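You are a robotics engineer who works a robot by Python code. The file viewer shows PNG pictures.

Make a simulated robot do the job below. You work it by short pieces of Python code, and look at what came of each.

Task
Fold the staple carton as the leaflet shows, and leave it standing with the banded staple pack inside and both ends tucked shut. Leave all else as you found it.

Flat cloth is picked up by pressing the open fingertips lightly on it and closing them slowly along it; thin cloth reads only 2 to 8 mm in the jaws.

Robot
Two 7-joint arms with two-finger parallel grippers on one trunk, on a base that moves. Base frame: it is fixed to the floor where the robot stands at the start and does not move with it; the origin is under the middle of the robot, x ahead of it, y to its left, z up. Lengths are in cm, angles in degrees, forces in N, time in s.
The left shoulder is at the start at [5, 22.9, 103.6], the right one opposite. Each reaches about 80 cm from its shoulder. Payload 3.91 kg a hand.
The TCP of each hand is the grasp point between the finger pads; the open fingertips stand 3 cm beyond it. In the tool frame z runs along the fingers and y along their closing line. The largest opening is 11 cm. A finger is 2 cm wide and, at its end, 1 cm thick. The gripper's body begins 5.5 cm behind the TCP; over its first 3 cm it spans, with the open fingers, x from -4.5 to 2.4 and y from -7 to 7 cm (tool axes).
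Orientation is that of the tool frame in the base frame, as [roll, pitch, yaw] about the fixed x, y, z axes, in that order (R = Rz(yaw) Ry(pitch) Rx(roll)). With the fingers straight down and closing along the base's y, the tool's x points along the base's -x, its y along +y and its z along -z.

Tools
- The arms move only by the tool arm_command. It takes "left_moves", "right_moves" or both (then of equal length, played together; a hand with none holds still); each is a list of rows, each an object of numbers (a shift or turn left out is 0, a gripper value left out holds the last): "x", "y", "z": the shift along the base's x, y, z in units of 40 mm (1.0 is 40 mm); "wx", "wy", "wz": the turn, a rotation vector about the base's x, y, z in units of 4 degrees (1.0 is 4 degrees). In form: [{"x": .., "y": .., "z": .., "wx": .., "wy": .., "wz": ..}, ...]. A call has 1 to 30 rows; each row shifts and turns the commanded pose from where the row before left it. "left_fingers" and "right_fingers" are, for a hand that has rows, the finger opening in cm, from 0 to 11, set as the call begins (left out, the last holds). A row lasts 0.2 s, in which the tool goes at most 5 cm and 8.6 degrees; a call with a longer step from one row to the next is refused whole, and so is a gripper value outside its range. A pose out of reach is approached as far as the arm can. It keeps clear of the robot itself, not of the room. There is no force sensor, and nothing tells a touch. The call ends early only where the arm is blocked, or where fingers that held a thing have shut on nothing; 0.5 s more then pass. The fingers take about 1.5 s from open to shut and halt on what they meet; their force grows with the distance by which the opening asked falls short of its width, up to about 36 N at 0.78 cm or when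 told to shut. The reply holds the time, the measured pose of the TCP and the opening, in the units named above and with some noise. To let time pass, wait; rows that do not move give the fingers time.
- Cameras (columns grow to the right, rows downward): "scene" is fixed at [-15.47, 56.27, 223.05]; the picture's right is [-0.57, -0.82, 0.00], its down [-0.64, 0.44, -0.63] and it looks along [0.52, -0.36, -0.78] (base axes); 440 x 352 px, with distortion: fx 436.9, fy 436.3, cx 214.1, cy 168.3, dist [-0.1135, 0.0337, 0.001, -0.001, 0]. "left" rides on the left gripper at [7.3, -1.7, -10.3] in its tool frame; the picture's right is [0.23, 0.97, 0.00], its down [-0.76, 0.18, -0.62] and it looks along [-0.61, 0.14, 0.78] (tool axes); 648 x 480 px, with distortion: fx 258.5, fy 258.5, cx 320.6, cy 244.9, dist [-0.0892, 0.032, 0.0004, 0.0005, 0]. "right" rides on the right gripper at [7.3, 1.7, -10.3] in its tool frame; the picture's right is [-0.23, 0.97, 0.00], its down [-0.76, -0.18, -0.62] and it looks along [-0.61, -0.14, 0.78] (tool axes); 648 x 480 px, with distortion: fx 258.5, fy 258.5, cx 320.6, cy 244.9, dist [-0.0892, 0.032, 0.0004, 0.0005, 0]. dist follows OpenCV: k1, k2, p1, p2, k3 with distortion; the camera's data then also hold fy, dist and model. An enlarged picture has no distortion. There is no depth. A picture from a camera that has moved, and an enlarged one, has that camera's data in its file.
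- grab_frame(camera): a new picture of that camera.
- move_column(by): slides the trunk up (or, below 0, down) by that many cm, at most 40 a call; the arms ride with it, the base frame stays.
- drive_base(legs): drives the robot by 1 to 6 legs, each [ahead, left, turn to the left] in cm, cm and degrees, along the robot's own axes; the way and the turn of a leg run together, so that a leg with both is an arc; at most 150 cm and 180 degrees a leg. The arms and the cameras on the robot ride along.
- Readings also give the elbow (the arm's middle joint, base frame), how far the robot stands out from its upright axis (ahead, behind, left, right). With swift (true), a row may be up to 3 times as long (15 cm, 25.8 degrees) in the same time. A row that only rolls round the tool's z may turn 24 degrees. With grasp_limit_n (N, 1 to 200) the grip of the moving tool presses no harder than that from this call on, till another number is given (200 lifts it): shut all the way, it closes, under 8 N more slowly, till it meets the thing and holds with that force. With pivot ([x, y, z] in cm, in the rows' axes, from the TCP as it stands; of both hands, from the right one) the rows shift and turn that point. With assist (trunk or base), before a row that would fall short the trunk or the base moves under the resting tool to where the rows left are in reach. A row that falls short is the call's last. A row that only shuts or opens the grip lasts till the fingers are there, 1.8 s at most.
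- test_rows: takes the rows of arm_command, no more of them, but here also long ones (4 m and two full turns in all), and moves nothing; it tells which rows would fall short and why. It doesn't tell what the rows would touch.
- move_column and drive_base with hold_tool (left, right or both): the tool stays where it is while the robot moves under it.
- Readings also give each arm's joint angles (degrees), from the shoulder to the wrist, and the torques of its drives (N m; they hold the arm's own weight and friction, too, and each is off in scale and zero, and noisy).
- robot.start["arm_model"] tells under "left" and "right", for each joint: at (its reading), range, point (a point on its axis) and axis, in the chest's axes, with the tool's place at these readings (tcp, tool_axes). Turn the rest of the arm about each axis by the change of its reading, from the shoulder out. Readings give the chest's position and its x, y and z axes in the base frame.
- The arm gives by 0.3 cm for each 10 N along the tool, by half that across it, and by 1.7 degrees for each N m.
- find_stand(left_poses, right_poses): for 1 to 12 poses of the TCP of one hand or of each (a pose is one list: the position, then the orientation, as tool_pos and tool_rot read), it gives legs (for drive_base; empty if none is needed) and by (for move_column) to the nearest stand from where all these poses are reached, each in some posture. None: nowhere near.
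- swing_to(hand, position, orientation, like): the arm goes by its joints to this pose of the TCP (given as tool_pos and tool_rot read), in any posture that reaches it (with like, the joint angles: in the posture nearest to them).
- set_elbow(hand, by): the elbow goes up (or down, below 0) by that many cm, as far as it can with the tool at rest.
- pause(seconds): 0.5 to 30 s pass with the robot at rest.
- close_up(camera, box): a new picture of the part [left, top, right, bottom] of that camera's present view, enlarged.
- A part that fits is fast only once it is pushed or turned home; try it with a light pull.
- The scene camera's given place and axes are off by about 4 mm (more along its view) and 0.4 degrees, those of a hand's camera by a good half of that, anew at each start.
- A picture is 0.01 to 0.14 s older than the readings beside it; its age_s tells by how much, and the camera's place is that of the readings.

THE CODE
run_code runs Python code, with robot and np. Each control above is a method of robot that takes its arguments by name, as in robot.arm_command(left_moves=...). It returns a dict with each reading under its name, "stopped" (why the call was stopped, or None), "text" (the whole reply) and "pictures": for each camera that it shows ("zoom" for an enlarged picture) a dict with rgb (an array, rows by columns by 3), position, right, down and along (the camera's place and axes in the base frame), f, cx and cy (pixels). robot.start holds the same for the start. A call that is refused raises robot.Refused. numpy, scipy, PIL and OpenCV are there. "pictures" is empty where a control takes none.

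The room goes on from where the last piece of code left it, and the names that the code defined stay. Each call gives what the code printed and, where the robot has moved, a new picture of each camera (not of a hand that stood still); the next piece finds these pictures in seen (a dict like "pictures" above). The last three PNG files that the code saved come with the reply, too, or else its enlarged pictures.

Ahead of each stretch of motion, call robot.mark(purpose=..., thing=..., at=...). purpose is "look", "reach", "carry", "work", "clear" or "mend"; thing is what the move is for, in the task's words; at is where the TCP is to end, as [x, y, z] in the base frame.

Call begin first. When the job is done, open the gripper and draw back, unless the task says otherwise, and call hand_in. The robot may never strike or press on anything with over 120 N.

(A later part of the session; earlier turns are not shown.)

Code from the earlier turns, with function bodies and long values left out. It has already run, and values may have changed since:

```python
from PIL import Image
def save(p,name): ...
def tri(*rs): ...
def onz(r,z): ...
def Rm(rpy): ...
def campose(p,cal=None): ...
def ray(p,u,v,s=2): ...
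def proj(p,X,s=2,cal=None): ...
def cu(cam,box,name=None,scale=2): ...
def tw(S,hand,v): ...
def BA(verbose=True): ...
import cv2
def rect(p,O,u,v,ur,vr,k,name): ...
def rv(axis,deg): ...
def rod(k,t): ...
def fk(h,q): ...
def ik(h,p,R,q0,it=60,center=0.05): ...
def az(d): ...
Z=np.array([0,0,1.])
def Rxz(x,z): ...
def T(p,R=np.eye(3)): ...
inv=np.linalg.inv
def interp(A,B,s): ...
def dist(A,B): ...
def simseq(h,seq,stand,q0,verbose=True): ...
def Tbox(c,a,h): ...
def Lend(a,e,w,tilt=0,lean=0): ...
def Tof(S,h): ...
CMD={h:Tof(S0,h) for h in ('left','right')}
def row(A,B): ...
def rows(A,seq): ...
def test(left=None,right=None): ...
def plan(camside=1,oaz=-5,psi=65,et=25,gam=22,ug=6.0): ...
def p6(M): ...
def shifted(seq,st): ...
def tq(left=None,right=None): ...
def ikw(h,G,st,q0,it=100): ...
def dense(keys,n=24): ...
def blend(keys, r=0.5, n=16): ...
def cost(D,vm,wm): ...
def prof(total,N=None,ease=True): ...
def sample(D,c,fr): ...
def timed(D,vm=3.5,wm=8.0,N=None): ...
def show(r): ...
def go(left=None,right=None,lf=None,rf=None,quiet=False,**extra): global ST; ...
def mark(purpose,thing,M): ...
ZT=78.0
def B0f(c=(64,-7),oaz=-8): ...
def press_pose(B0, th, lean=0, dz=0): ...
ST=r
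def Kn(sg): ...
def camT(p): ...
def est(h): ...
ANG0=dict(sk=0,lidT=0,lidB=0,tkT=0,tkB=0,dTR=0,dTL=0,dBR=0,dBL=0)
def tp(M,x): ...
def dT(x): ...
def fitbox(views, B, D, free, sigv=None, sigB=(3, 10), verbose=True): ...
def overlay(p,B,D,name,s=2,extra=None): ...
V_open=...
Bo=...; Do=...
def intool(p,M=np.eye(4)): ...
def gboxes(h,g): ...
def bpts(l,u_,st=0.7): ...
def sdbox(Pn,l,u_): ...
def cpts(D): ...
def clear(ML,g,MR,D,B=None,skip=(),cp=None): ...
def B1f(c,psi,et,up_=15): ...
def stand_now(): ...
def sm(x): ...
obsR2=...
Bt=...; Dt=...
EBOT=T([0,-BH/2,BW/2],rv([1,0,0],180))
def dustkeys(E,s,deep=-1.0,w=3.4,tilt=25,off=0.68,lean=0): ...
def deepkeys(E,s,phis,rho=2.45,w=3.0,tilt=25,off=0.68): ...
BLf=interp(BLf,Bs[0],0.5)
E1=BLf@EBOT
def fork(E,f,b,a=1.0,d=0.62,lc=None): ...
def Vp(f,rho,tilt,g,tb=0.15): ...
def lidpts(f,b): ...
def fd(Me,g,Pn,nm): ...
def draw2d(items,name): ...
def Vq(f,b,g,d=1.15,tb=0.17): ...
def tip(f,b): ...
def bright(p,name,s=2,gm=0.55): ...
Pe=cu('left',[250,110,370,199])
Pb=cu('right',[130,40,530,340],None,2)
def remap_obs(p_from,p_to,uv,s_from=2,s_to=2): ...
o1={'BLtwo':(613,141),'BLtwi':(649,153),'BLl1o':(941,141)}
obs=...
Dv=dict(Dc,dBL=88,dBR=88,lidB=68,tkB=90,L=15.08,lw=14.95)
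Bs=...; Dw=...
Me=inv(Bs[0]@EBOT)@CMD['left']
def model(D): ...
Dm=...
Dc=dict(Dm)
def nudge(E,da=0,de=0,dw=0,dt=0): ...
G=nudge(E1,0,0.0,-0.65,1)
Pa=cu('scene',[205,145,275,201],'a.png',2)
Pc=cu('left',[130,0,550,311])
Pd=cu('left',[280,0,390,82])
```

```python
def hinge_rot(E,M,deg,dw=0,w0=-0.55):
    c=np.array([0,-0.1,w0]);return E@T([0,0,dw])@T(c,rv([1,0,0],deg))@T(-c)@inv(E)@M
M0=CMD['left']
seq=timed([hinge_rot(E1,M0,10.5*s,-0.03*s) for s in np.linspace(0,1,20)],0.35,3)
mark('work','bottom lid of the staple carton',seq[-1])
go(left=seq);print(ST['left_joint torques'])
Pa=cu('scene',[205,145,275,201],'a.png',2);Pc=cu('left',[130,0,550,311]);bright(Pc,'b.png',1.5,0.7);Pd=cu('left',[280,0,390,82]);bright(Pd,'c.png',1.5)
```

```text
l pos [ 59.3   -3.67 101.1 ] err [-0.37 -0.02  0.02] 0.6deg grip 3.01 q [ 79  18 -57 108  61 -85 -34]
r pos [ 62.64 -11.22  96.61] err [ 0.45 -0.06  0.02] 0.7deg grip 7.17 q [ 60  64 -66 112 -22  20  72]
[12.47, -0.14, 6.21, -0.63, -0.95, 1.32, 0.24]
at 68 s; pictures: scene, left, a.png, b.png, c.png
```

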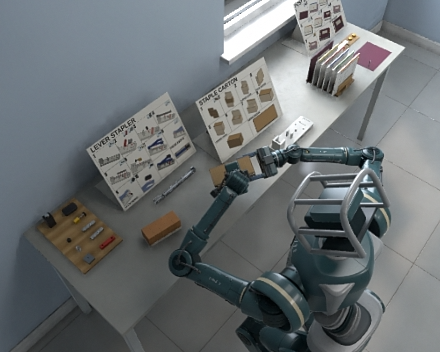

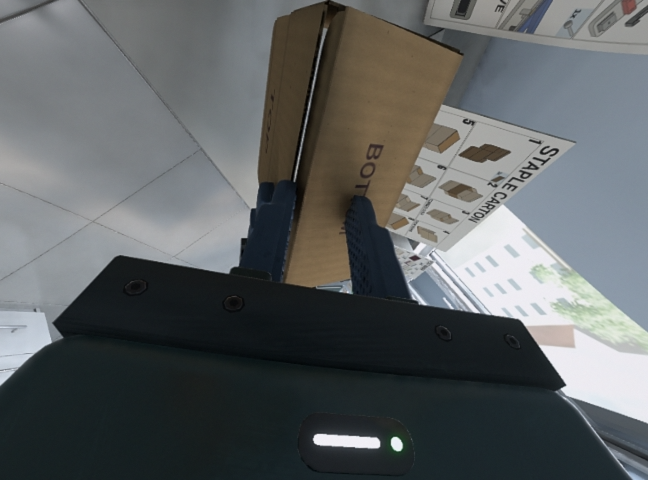

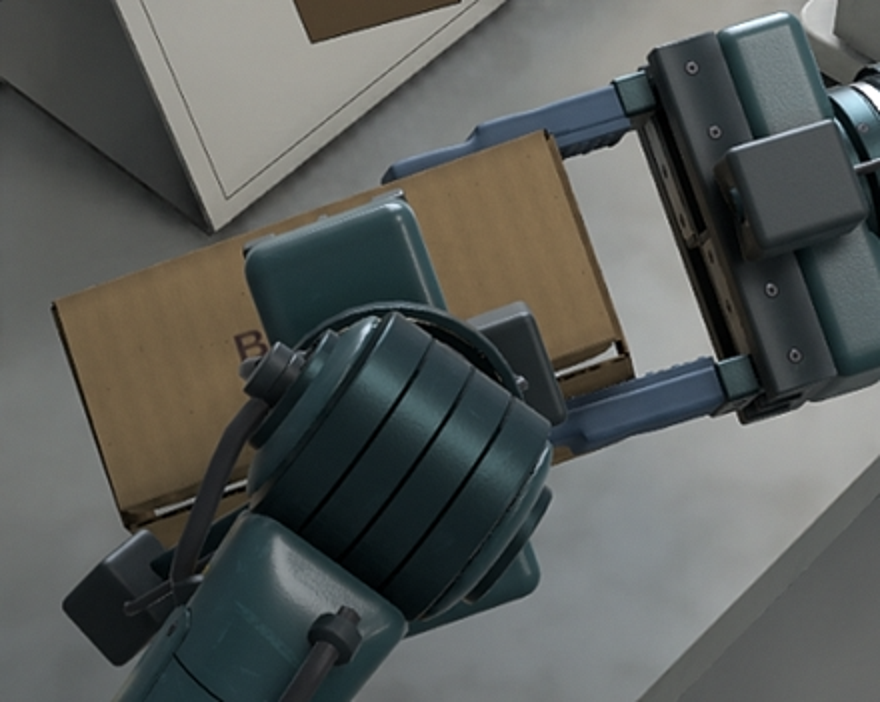

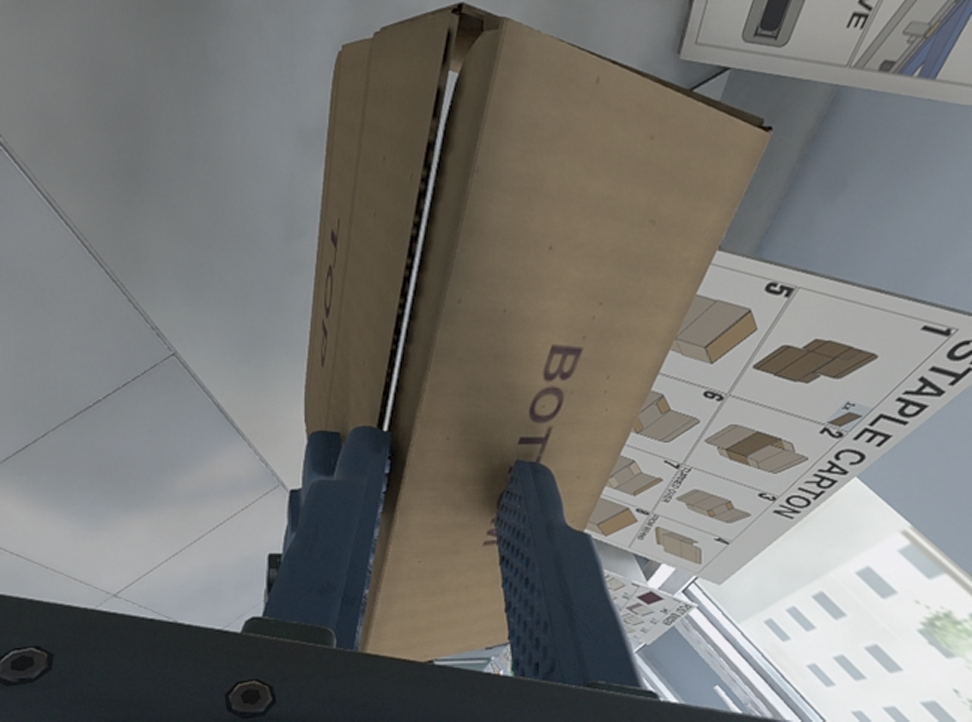

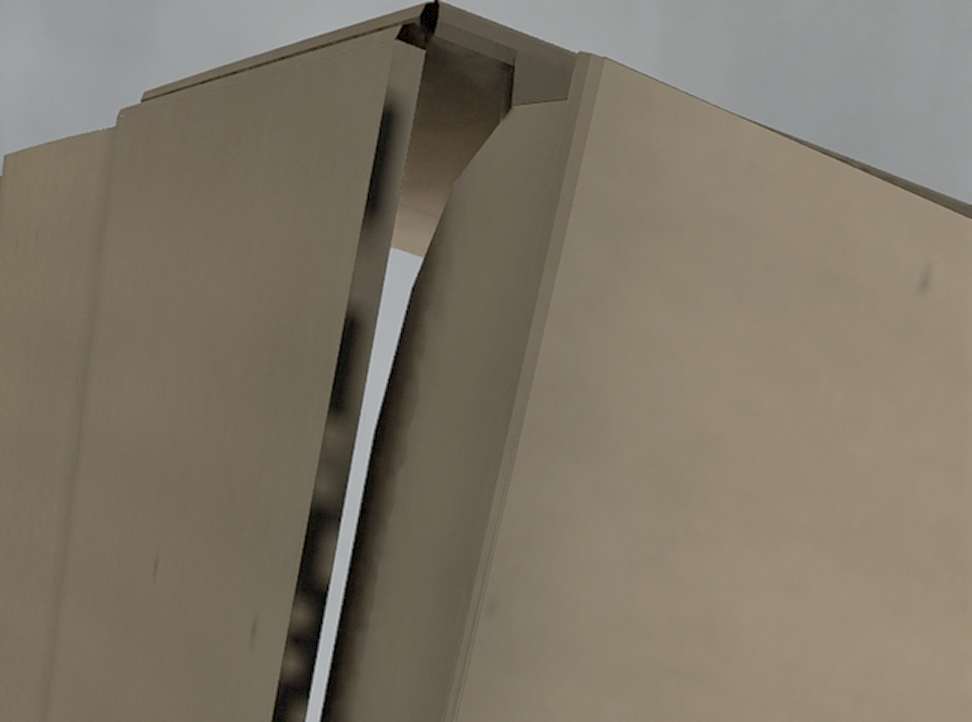

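```python
o1={'BLtwo':(396,40),'BLtwi':(424,50),'BLl1o':(604,58),'TLhwo':(121,110)}
obs=[(k,remap_obs(Pd,Pc,uv,1.5,1.5)) for k,uv in o1.items()]
obs+=[(('BLk3o','BRk3o'),remap_obs(Pd,Pc,(321,718),1.5,1.5)),(('BLtwi','BRtwi'),remap_obs(Pd,Pc,(304,718),1.5,1.5)),(('BLtwi','BRtwi'),(383,425)),(('BLk3o','BRk3o'),(387,425)),(('BLl1o','BRl1o'),remap_obs(Pd,Pc,(460,718),1.5,1.5)),('BLhwo',(772,130)),(('BLhwo','BRhwo'),(586,532)),(('TLk3o','TRk3o'),(305,400))]
Bw,Dw,Bs=fitbox([(intool(Pc,CMD['left']),1.5,obs)],BLf,dict(Dc,dBL=88,dBR=88,lidB=80,tkB=102),dict(sk=0.5,lidB=10,tkB=30,W=0.02,L=0.05,lw=0.05,lc=0.04,tk=0.03),sigv=[(0.01,0.01)],sigB=(0.5,1))
P_,_=model(Dw);print('tip',tp(inv(EBOT),P_['BLk3o']),'rim',tp(inv(EBOT),P_['BLtwi']))
Me=inv(Bs[0]@EBOT)@CMD['left'];print('A',tp(Me,[0,-1.52,3]),'B',tp(Me,[0,1.52,3]))
Me=inv(E1)@CMD['left'];print('cmd A',tp(Me,[0,-1.52,3]),'B',tp(Me,[0,1.52,3]))
```

```text
cost 2.6 dB [ 0.09 -0.16  0.52  0.03  0.13  0.16] +- [0.03 0.09 0.04 0.27 0.23 0.28]
{'sk': (0.23, 0.25), 'lidB': (76.53, 0.77), 'tkB': (102.79, 1.38), 'W': (6.97, 0.02), 'L': (15.26, 0.05), 'lw': (15.11, 0.05), 'lc': (6.82, 0.04), 'tk': (1.95, 0.03)}
views [[ 0. -0.  0.  0.  0.  0.]]
bad []
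tip [-6.07 -0.32  6.68] rim [-7.62 -0.09  6.81]
A [0.9  0.04 6.51] B [0.89 0.82 3.58]
cmd A [1.  0.2 6. ] B [1.   0.98 3.06]
at 68 s; pictures: none, as the robot has not moved
```

```python
def Bp(e,w,tilt,g=3.04,a=1.0):
    t=np.radians(tilt);return Lend(a,e-g/2*np.sin(t),w+g/2*np.cos(t),tilt)
keys=[CMD['left']]+[E1@Bp(*k) for k in ((0.82,3.65,9),(0.65,4.6,3),(0.35,5.5,0),(-0.1,5.9,0))]
seq=timed(blend(keys),0.5,4)
mark('work','bottom lid of the staple carton',seq[-1])
go(left=seq);print(ST['left_joint torques'],ST['right_joint torques'])
Pa=cu('scene',[205,145,275,201],'a.png',2);Pc=cu('left',[130,0,550,311]);bright(Pc,'b.png',1.5,0.7);Pd=cu('left',[320,0,430,82]);bright(Pd,'c.png',1.5)
```

```text
l pos [ 58.24  -3.17 100.21] err [0.2  0.27 0.6 ] 1.1deg grip 3.09 q [ 81  15 -56 102  73 -93 -38]
r pos [ 62.37 -11.17  96.23] err [ 0.18 -0.01 -0.36] 1.1deg grip 7.17 q [ 61  64 -67 112 -24  22  73]
[8.55, -0.93, 2.2, 0.43, 0.93, -0.28, 0.21] [12.53, 2.33, 12.88, 1.15, 1.24, -1.08, 0.16]
at 69 s; pictures: scene, right, left, a.png, b.png, c.png
```

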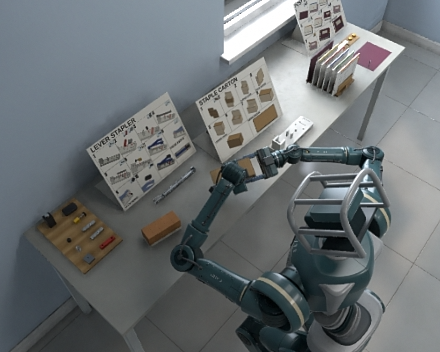

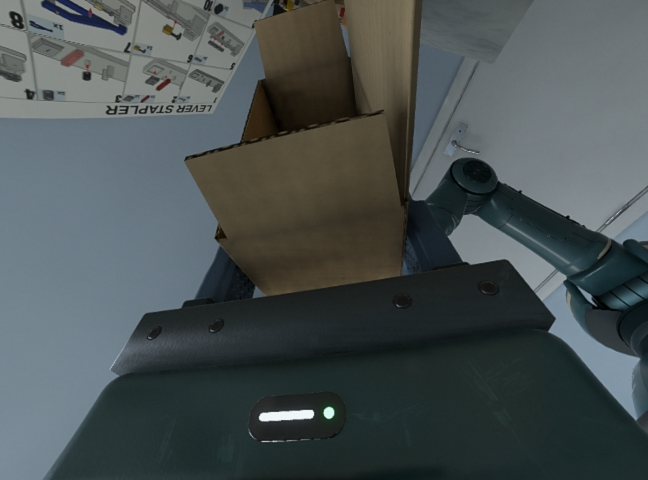

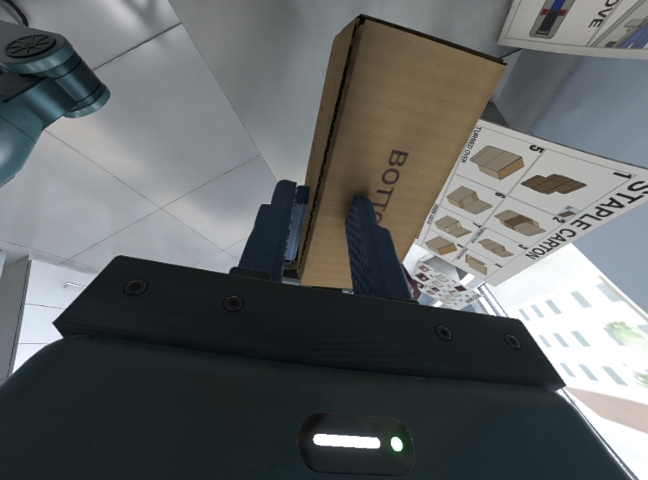

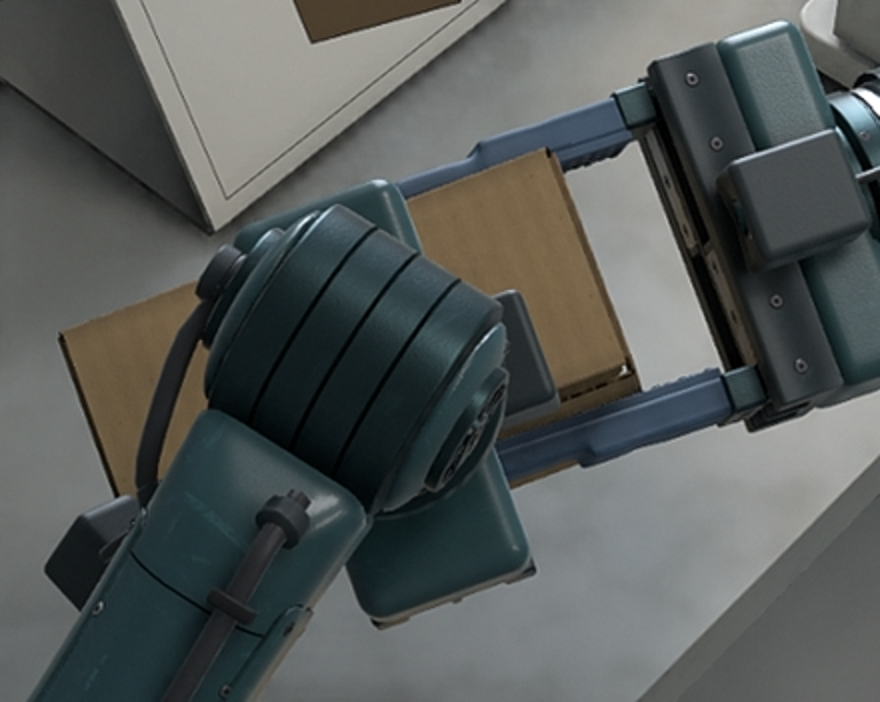

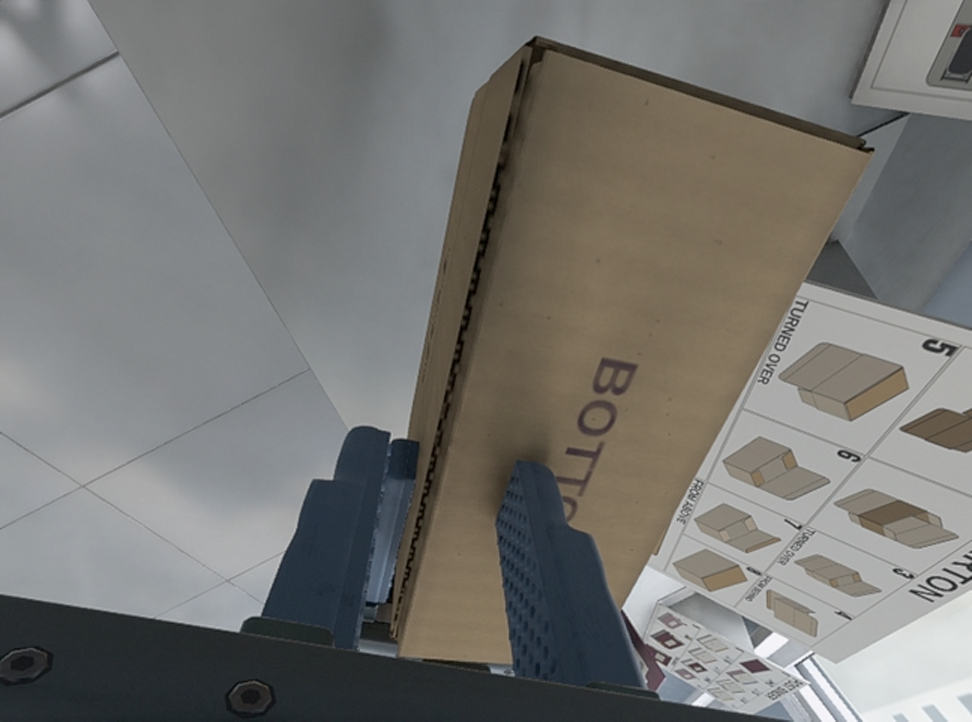

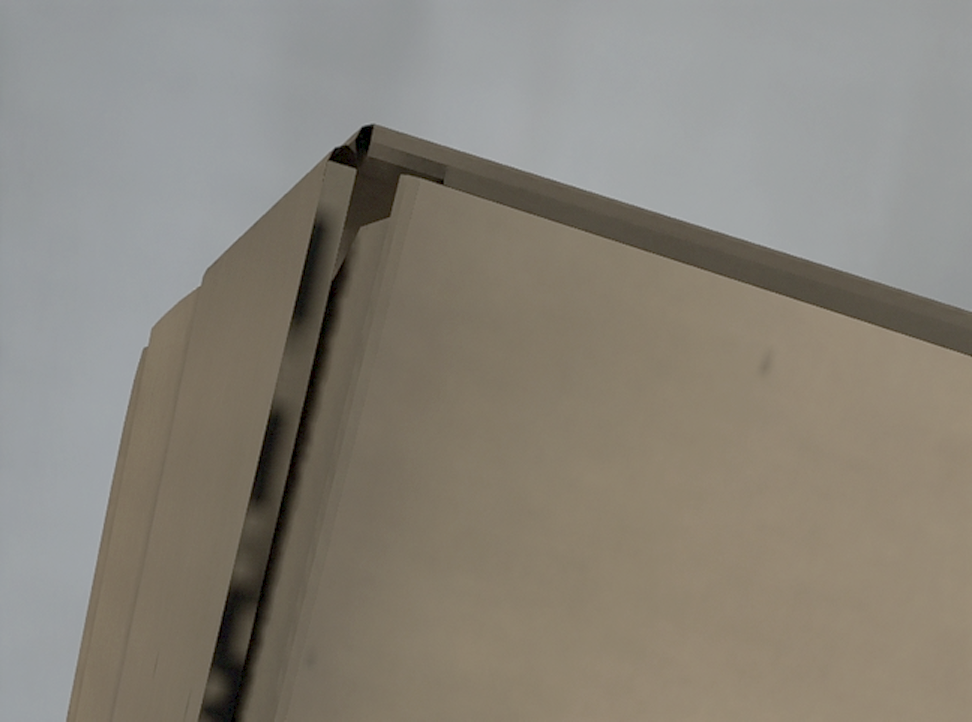

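```python
def force(h,dtau,pt,S=None):
    S=S or ST;st=stand_now();C=T([st[0],st[1],st[3]],rv(Z,st[2]))
    t,R,P,A=fk(h,S[h+'_joint angles']);P=tp(C,P);A=A@C[:3,:3].T
    J=np.cross(A,(pt-P)/100);F,res,_,_=np.linalg.lstsq(J,-np.array(dtau),rcond=None);return F,J@F+np.array(dtau)
F,res=force('right',np.array(ST['right_joint torques'])-[9.43, 2.15, 6.61, 2.99, 0.36, 0.34, -0.15],tp(E1,[1,0.5,5.5]))
print('dF in (a,e,w)',E1[:3,:3].T@F,res)
Pa=cu('scene',[235,160,270,188]);bright(Pa,'a.png',3,0.7)
Pe=cu('left',[265,225,365,299]);bright(Pe,'b.png',1.5)
Pb=cu('right',[230,40,410,173]);bright(Pb,'c.png',1.5)
o1={'BLtwo':(328,161),'BLtwi':(357,169),'BLl1o':(424,179),'TLhwo':(204,276)}
obs=[(k,remap_obs(Pd,Pc,uv,1.5,1.5)) for k,uv in o1.items()]
obs+=[(('BLtwi','BRtwi'),remap_obs(Pd,Pc,(230,718),1.5,1.5)),(('BLl1o','BRl1o'),remap_obs(Pd,Pc,(286,718),1.5,1.5)),('BLhwo',(875,151)),(('BLhwo','BRhwo'),(622,610)),(('TLk3o','TRk3o'),(408,436))]
```

```text
dF in (a,e,w) [-0.81 -6.08  9.29] [-1.32 -0.33  1.39 -0.22 -0.32  0.36 -0.15]
at 69 s; pictures: a.png, b.png, c.png
```

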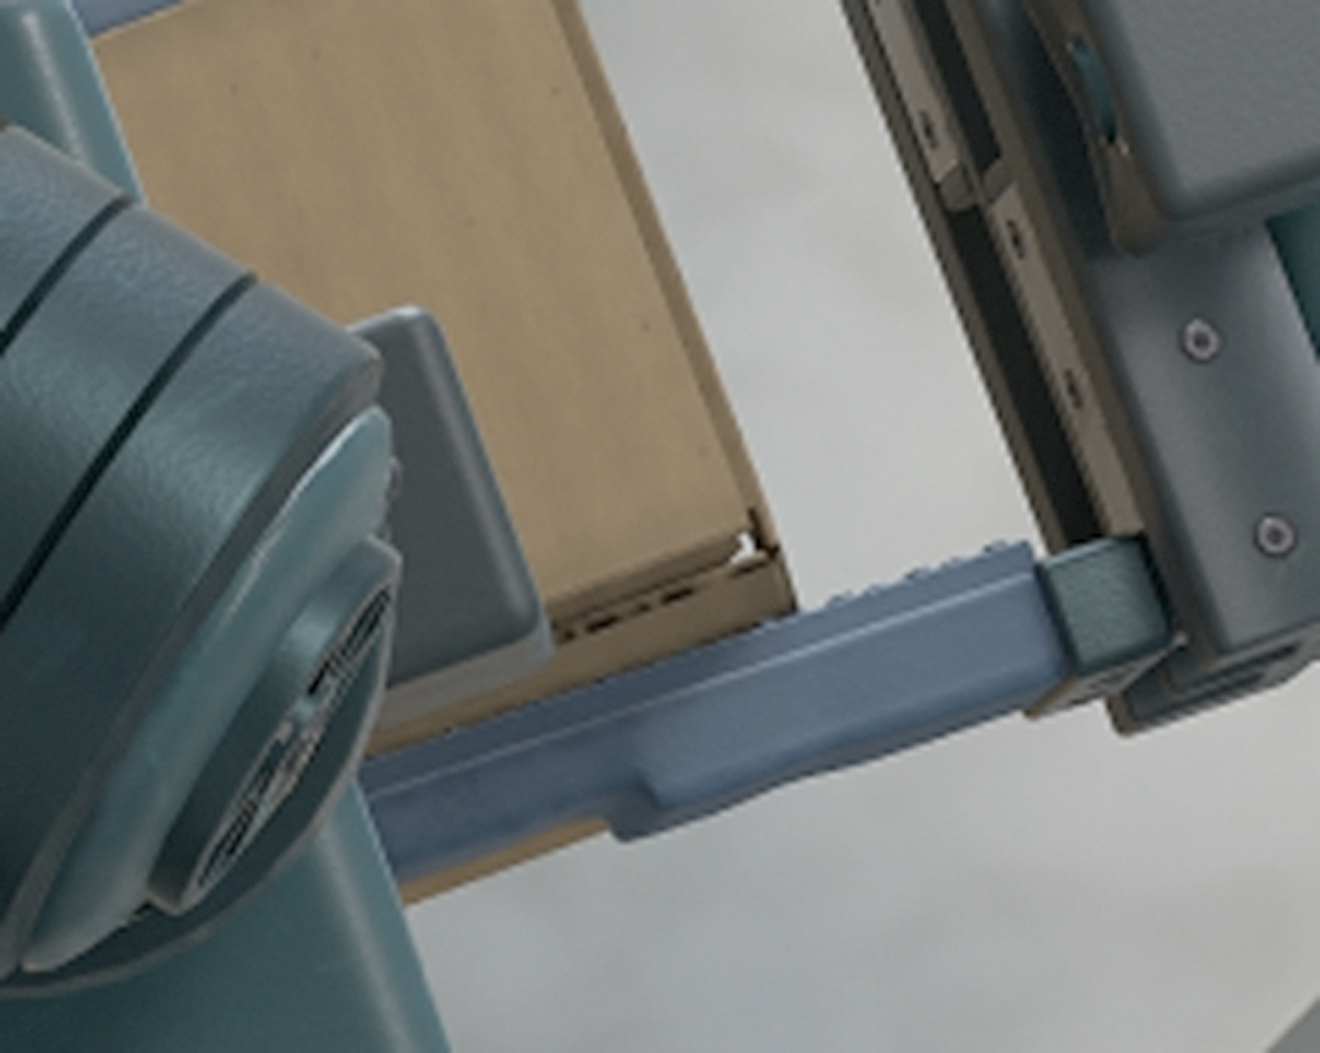

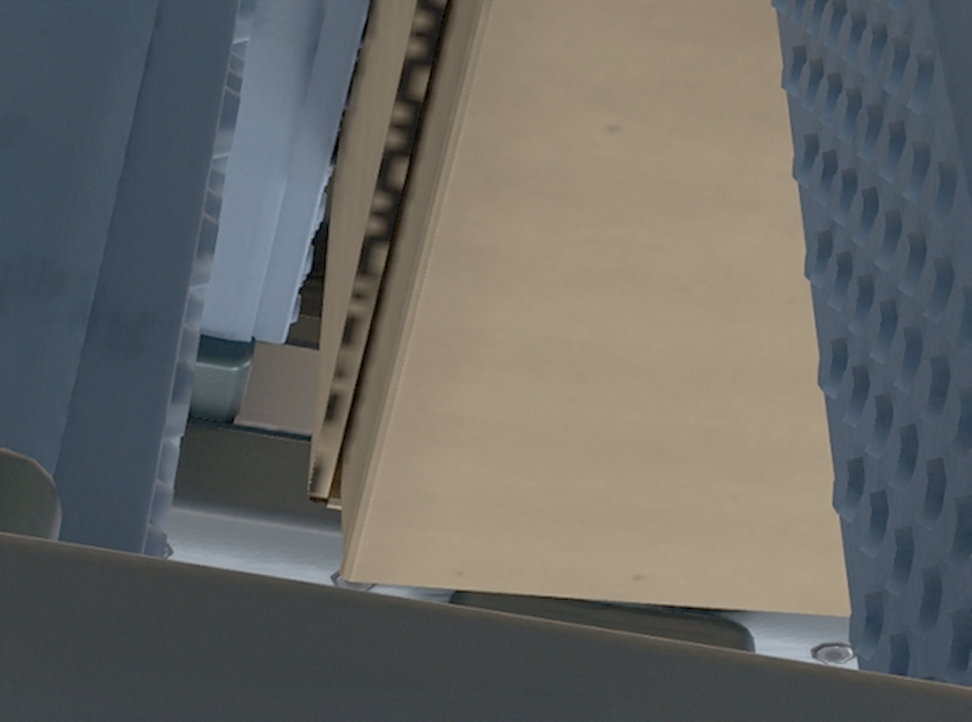

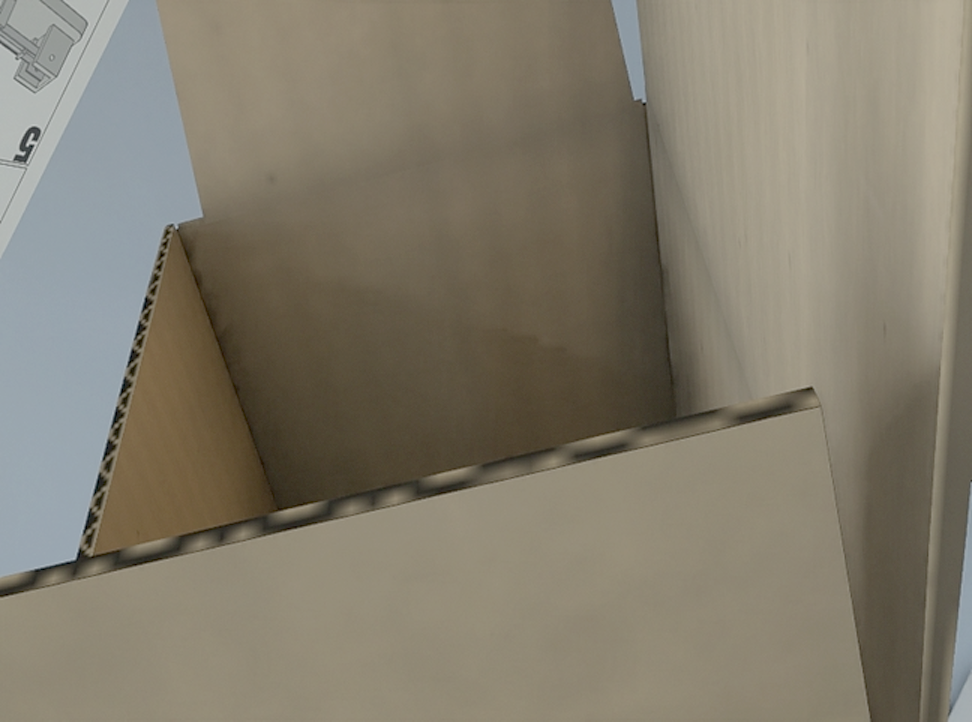

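```python
obs+=[(k,remap_obs(Pe,Pc,uv,1.5,1.5)) for k,uv in {'BRtwo':(308,496),'BRtwi':(328,499),'BRl1o':(353,581),('BRl0o','BRl1o'):(848,615)}.items()]
Bw,Dw,Bs=fitbox([(intool(Pc,CMD['left']),1.5,obs)],BLf,dict(Dc,dBL=88,dBR=88,lidB=84,tkB=95),dict(sk=0.5,lidB=10,W=0.02,L=0.05,lw=0.1,lc=0.1),sigv=[(0.01,0.01)],sigB=(1,2))
Me=inv(Bs[0]@EBOT)@CMD['left'];print('A',tp(Me,[0,-1.52,3]),'B',tp(Me,[0,1.52,3]))
```

```text
cost 1.7 dB [ 0.11  0.63 -0.95 -0.52 -0.81 -0.24] +- [0.03 0.06 0.03 0.29 0.15 0.29]
{'sk': (0.08, 0.23), 'lidB': (84.28, 0.97), 'W': (6.98, 0.02), 'L': (15.25, 0.04), 'lw': (15.1, 0.07), 'lc': (6.73, 0.04)}
views [[ 0.  0. -0. -0. -0. -0.]]
bad []
A [0.85 0.49 8.05] B [0.89 0.51 5.01]
at 69 s; pictures: none, as the robot has not moved
```

```python
Dc['lc']=6.75
G=nudge(E1,0,-0.7,-0.7,0)
mark('work','bottom lid of the staple carton',G)
go(left=timed(dense([CMD['left'],G]),0.35,3));print(ST['left_joint torques'],ST['right_joint torques'])
F,res=force('right',np.array(ST['right_joint torques'])-[9.43, 2.15, 6.61, 2.99, 0.36, 0.34, -0.15],tp(E1,[1,0.5,5.5]));print('dF in (a,e,w)',E1[:3,:3].T@F)
Pc=cu('left',[130,0,550,311]);bright(Pc,'a.png',1.5,0.7);Pe=cu('left',[265,225,365,299]);bright(Pe,'b.png',1.5);Pd=cu('left',[320,0,430,82]);bright(Pd,'c.png',1.5)
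```

```text
l pos [58.82 -3.58 99.83] err [-0.08  0.27  0.5 ] 0.6deg grip 2.99 q [ 81  14 -57 100  72 -92 -39]
r pos [ 62.6  -11.34  96.28] err [ 0.41 -0.18 -0.31] 0.8deg grip 7.17 q [ 61  64 -67 112 -23  21  73]
[9.29, -1.38, 2.94, -1.08, 0.14, 0.4, 0.16] [12.47, 1.08, 11.23, 3.63, 1.09, 0.02, 0.0]
dF in (a,e,w) [-1.   -7.33  4.39]
at 70 s; pictures: scene, right, left, a.png, b.png, c.png
```

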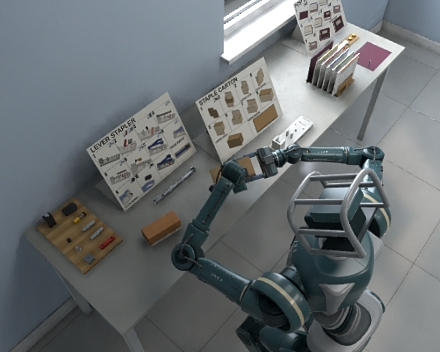

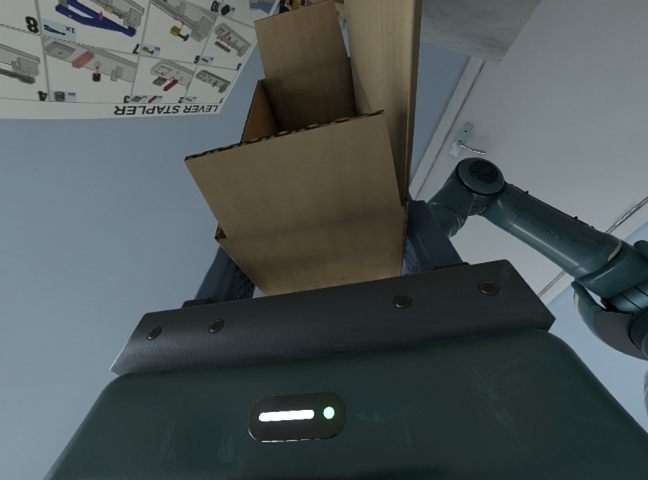

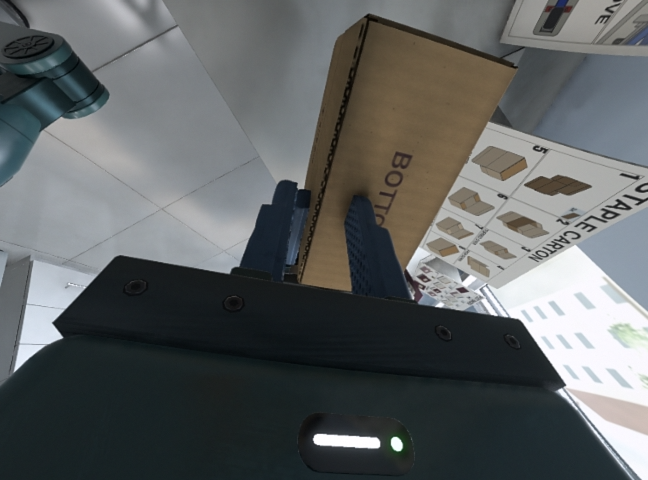

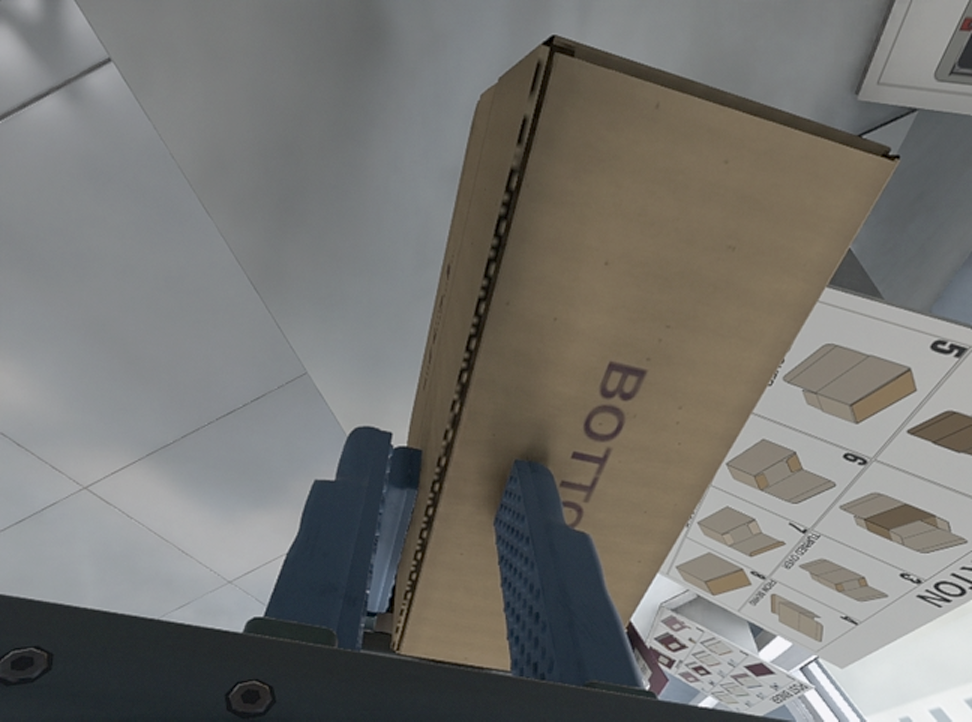

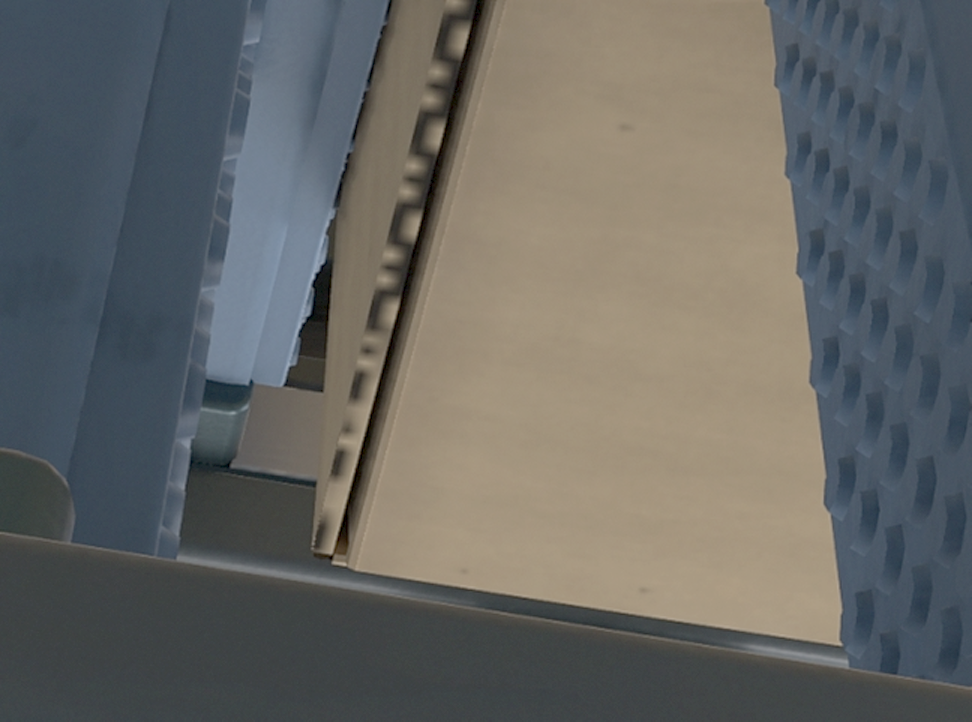

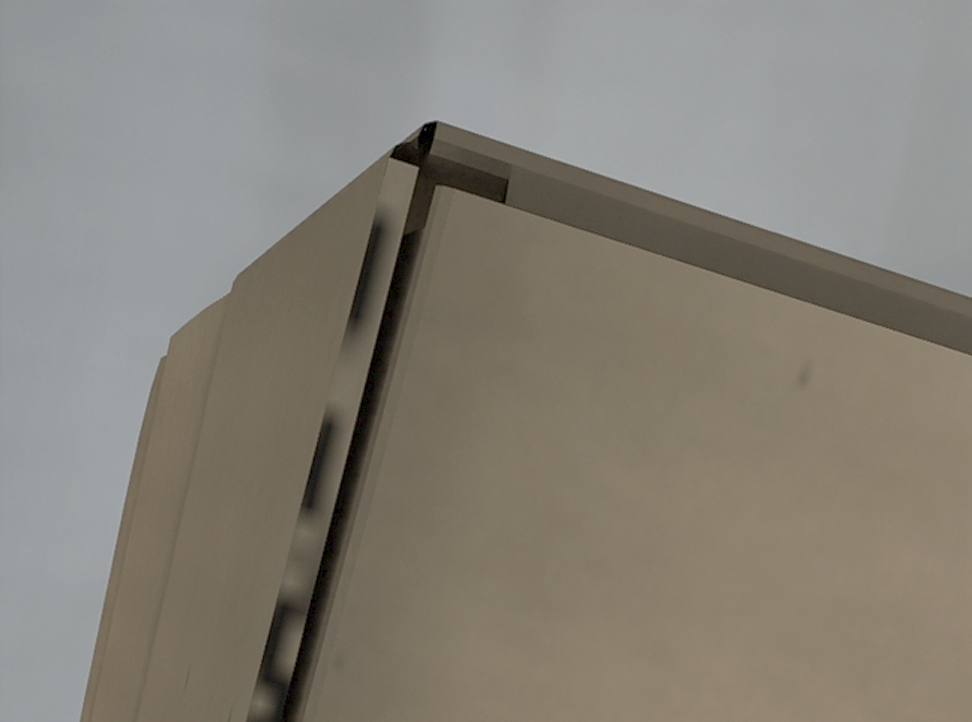

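```python
G=E1@Lend(-1.0,3.0,8.5,3)
seq=timed(blend([CMD['left'],nudge(E1,0,2.0,0.1,0),G]),1.2,4)
mark('clear','bottom lid of the staple carton',G)
go(left=seq);TQ0=ST['right_joint torques'];print(TQ0)
Pc=cu('left',[200,30,540,282]);bright(Pc,'a.png',2,0.7);Pa=cu('scene',[205,145,275,201],'b.png',2)
def B2f(c,psi,dz=0): return Tbox(np.array([c[0],c[1],ZT+Dc['H']/2+0.09+dz]),-az(psi),Z)
BW,BH,BL=Dc['W'],Dc['H'],Dc['L']
ETOP=T([0,BH/2,-BW/2])
for c,psi in (((62,7),76),):
    B2=B2f(c,psi);E2=B2@ETOP
    LL=[('prepack',T([67.2,24.9,93],Rxz(az(92),-Z))),('pack',T([67.2,24.9,86],Rxz(az(92),-Z))),('packup',T([67.2,24.9,99],Rxz(az(92),-Z)))]+[(nm,E2@Lend(*ar)) for nm,ar in (('over',(0,10,3.5,0)),('in',(0,0,3.5,0)),('dustR',(9.3,3,3.4,25)),('dustL',(-9.3,3,3.4,25)),('over',(1,10,0,0)),('fork',(1,7.5,0,0)),('fold',(1,5.3,-4,65)),('un',(1,7,-0.5,39)),('V',(1,2.3,5.9,-9)),('push',(1,0,5,0)))]
    simseq('left',LL,stand_now(),ST['left_joint angles'])
    print(tq(left=[m for n,m in LL]))
```

```text
l pos [ 56.61   0.01 101.21] err [0.05 0.21 0.05] 0.2deg grip 2.98 q [ 81  21 -53 108  74 -94 -37]
r pos [ 62.43 -11.19  96.52] err [ 0.24 -0.03 -0.07] 0.1deg grip 7.17 q [ 60  64 -66 112 -23  21  72]
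[9.33, 3.38, 7.68, 1.16, 0.47, -0.35, -0.05]
l prepack   [100  28 -93  59  97 -96 -66] err 0.0 0.0 worst 0.0 elbow [ 39.  34. 109.] wrist [ 67.  25. 112.]
l pack      [ 93  30 -94  62  94 -90 -65] err 0.0 0.0 worst 0.0 elbow [ 39.  35. 105.] wrist [ 67.  25. 105.]
l packup    [ 107   25  -94   54  100 -101  -69] err 0.0 0.0 worst 0.0 elbow [ 39.  33. 112.] wrist [ 67.  25. 118.]
l over      [110  15 -95  72 109 -97 -56] err 0.0 0.0 worst 0.0 elbow [ 41.  28. 114.] wrist [ 62.   7. 118.]
l in        [100  18 -97  79 100 -88 -53] err 0.0 0.0 worst 0.0 elbow [ 42.  29. 109.] wrist [ 62.   7. 108.]
l dustR     [103  17 -94 103  79 -76 -25] err 0.0 0.0 worst 0.0 elbow [ 41.  29. 110.] wrist [ 51.   0. 109.]
l dustL     [ 96  42 -88 100  81 -75 -53] err 0.0 0.0 worst 0.0 elbow [ 34.  40. 106.] wrist [ 55.  18. 109.]
l over      [108   8 -92  59 105 -99 -61] err 0.0 0.0 worst 0.0 elbow [ 42.  24. 113.] wrist [ 65.   5. 118.]
l fork      [106   9 -94  62 104 -96 -60] err 0.0 0.0 worst 0.0 elbow [ 42.  24. 112.] wrist [ 65.   5. 116.]
l fold      [ 84  34 -88 113  24 -59 -16] err 0.0 0.0 worst 0.0 elbow [ 37.  36. 101.] wrist [ 50.   9. 101.]
l un        [ 95  30 -84 105  65 -74 -35] err 0.0 0.0 worst 0.0 elbow [ 39.  35. 106.] wrist [ 52.   8. 110.]
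l V         [102  15 -95  74 107 -98 -54] err 0.0 0.0 worst 0.0 elbow [ 42.  28. 109.] wrist [ 63.   6. 110.]
l push      [100  19 -96  83 100 -88 -50] err 0.0 0.0 worst 0.0 elbow [ 41.  30. 109.] wrist [ 60.   6. 108.]
every row is in reach
at 72 s; pictures: scene, left, a.png, b.png
```

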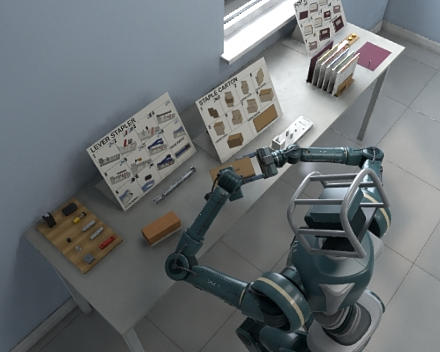

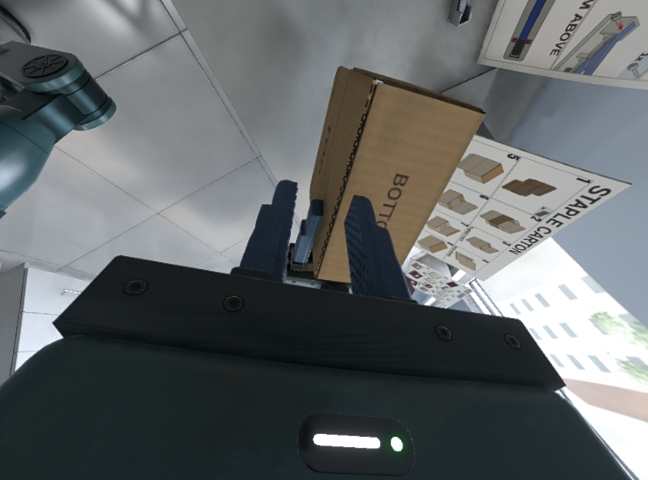

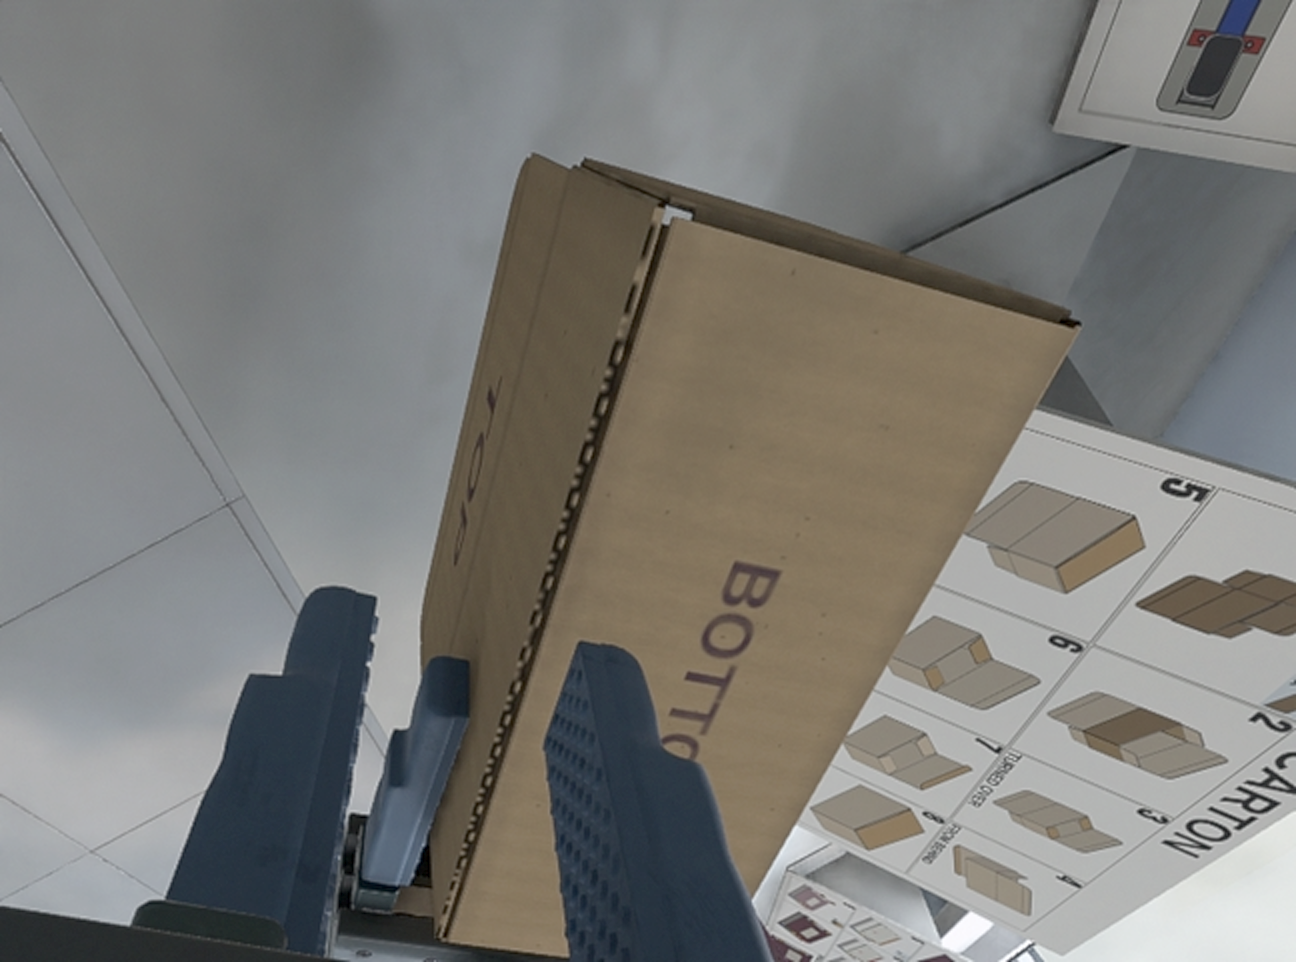

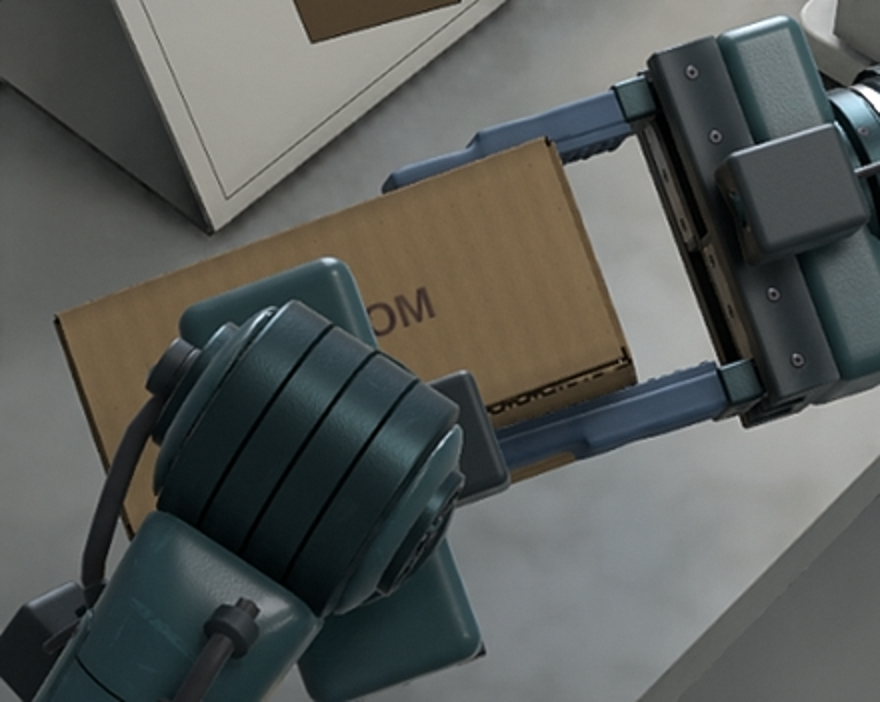

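```python
Pb=cu('right',[130,40,530,340])
Bt,Dt,_=fitbox([(intool(Pb),2,obsR2)],Bt,Dc,dict(sk=0.3,lidT=1,dTR=0.5,t0=0.05,t1=0.05),sigv=[(0.01,0.01)],sigB=(0.3,0.5));print(inv(Bt))
Dcl=dict(Dc,lidB=90,tkB=90,dBL=90,dBR=90)
B2=B2f((62,7),76,0.12)
Bs0=CMD['right']@Bt
PK=np.array([67.25,24.95,84.05]);PP=T([PK[0],PK[1],91.5],Rxz(az(92),-Z))
N=24;fr=prof(0,N);rs=[];ls=[]
for s in fr:
    B=interp(Bs0,B2,s);B[2,3]=Bs0[2,3]+(B2[2,3]+2.0-Bs0[2,3])*sm((s-0.15)/0.95)/sm(0.85/0.95);B[:2,3]=Bs0[:2,3]+(B2[:2,3]-Bs0[:2,3])*sm(s);rs.append(B@inv(Bt))
rs+=[T([0,0,z_])@B2@inv(Bt) for z_ in (1.3,0.7,0.25,0)]
ls=timed(blend([CMD['left'],T([60,20,101],interp(CMD['left'],PP,0.6)[:3,:3]),PP]),N=18);ls+=[ls[-1]]*(len(rs)-len(ls))
cp=cpts(Dcl)
for a_,b_ in list(zip(ls,rs))[::2]+[(ls[-1],rs[-1])]: print(clear(a_,8,b_,Dcl,cp=cp),'x %.1f'%tp(b_@Bt,cp['tkT'])[:,0].max())
t=tq(left=ls,right=rs);print(t)
```

```text
cost 2.6 dB [-0.06  0.03  0.05  0.02 -0.18 -0.4 ] +- [0.05 0.03 0.04 0.21 0.18 0.16]
{'sk': (0.04, 0.28), 'lidT': (-0.84, 0.53), 'dTR': (-0.46, 0.51), 't0': (0.63, 0.04), 't1': (0.98, 0.03)}
views [[-0.  0.  0.  0. -0. -0.]]
bad []
[[-0.26 -0.   -0.97  5.63]
 [ 0.97  0.   -0.26  0.56]
 [ 0.   -1.    0.    0.04]
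 [ 0.    0.    0.    1.  ]]
((2.97, 'Bt', 'lidB'), (7.7, 'Bt', 'Bt'), 'box z 3.7 rhand z 8.1') x 68.5
((3.43, 'Bt', 'lidB'), (10.1, 'Bt', 'At'), 'box z 5.0 rhand z 8.8') x 71.2
((3.39, 'Bt', 'lidB'), (12.6, 'Bt', 'At'), 'box z 6.8 rhand z 10.0') x 73.6
((4.6, 'Bt', 'wall'), (15.0, 'Bt', 'At'), 'box z 8.6 rhand z 11.3') x 75.5
((6.83, 'Bt', 'wall'), (17.3, 'Bt', 'At'), 'box z 10.4 rhand z 11.0') x 76.8
((9.16, 'Bt', 'wall'), (19.0, 'motor', 'At'), 'box z 9.9 rhand z 9.9') x 77.4
((10.33, 'At', 'wall'), (19.3, 'motor', 'At'), 'box z 8.0 rhand z 8.2') x 77.4
((10.06, 'At', 'wall'), (18.7, 'motor', 'At'), 'box z 6.2 rhand z 6.9') x 76.6
((9.58, 'motor', 'wall'), (18.9, 'motor', 'At'), 'box z 4.6 rhand z 5.9') x 75.1
((8.35, 'motor', 'dTL'), (19.2, 'motor', 'At'), 'box z 3.4 rhand z 5.1') x 73.0
((7.78, 'motor', 'dTL'), (19.1, 'At', 'At'), 'box z 2.4 rhand z 4.5') x 70.6
((7.47, 'motor', 'lidT'), (19.1, 'At', 'At'), 'box z 2.1 rhand z 3.9') x 67.9
((7.37, 'motor', 'tkT'), (19.3, 'At', 'At'), 'box z 1.4 rhand z 3.1') x 67.3
((7.73, 'motor', 'tkT'), (19.6, 'At', 'At'), 'box z 0.4 rhand z 2.1') x 67.3
((7.83, 'motor', 'tkT'), (19.6, 'At', 'At'), 'box z 0.1 rhand z 1.8') x 67.3
every row is in reach
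at 72 s; pictures: scene, 205_zoom.png
```

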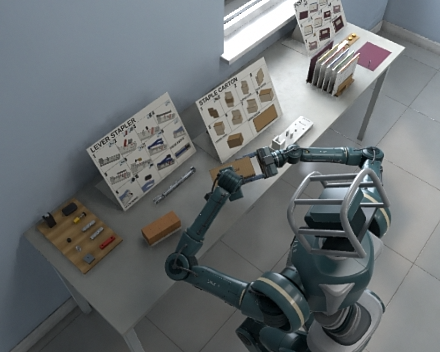

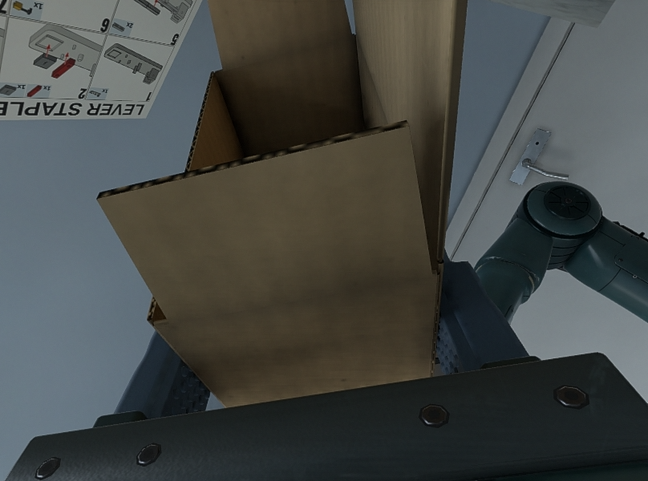

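```python
mark('carry','staple carton',rs[-1])
go(left=ls,right=rs,lf=7.5);print(ST['right_joint torques'],ST['right_elbow'])
Pa=cu('scene',[130,160,270,272],'a.png',3);Pc=cu('left',[130,20,530,317]);bright(Pc,'b.png',2,0.8);Pb=cu('right',[0,0,648,480],None,2);overlay(intool(Pb),Bt,dict(Dt,lidB=90,tkB=90,dBL=90,dBR=90),'c.png',1.5)
```

```text
l pos [67.1  25.08 91.56] err [-0.15  0.13  0.06] 0.1deg grip 7.54 q [  90   28  -74   60   82 -103  -66]
r pos [60.84  1.55 82.9 ] err [0.24 0.   0.11] 0.2deg grip 7.17 q [ 54  40 -73 103 -89  16 -30]
[10.28, 0.99, 7.44, 2.16, 0.37, -0.92, -0.11] [43.83, -43.82, 89.24]
at 78 s; pictures: scene, right, left, a.png, b.png, c.png
```

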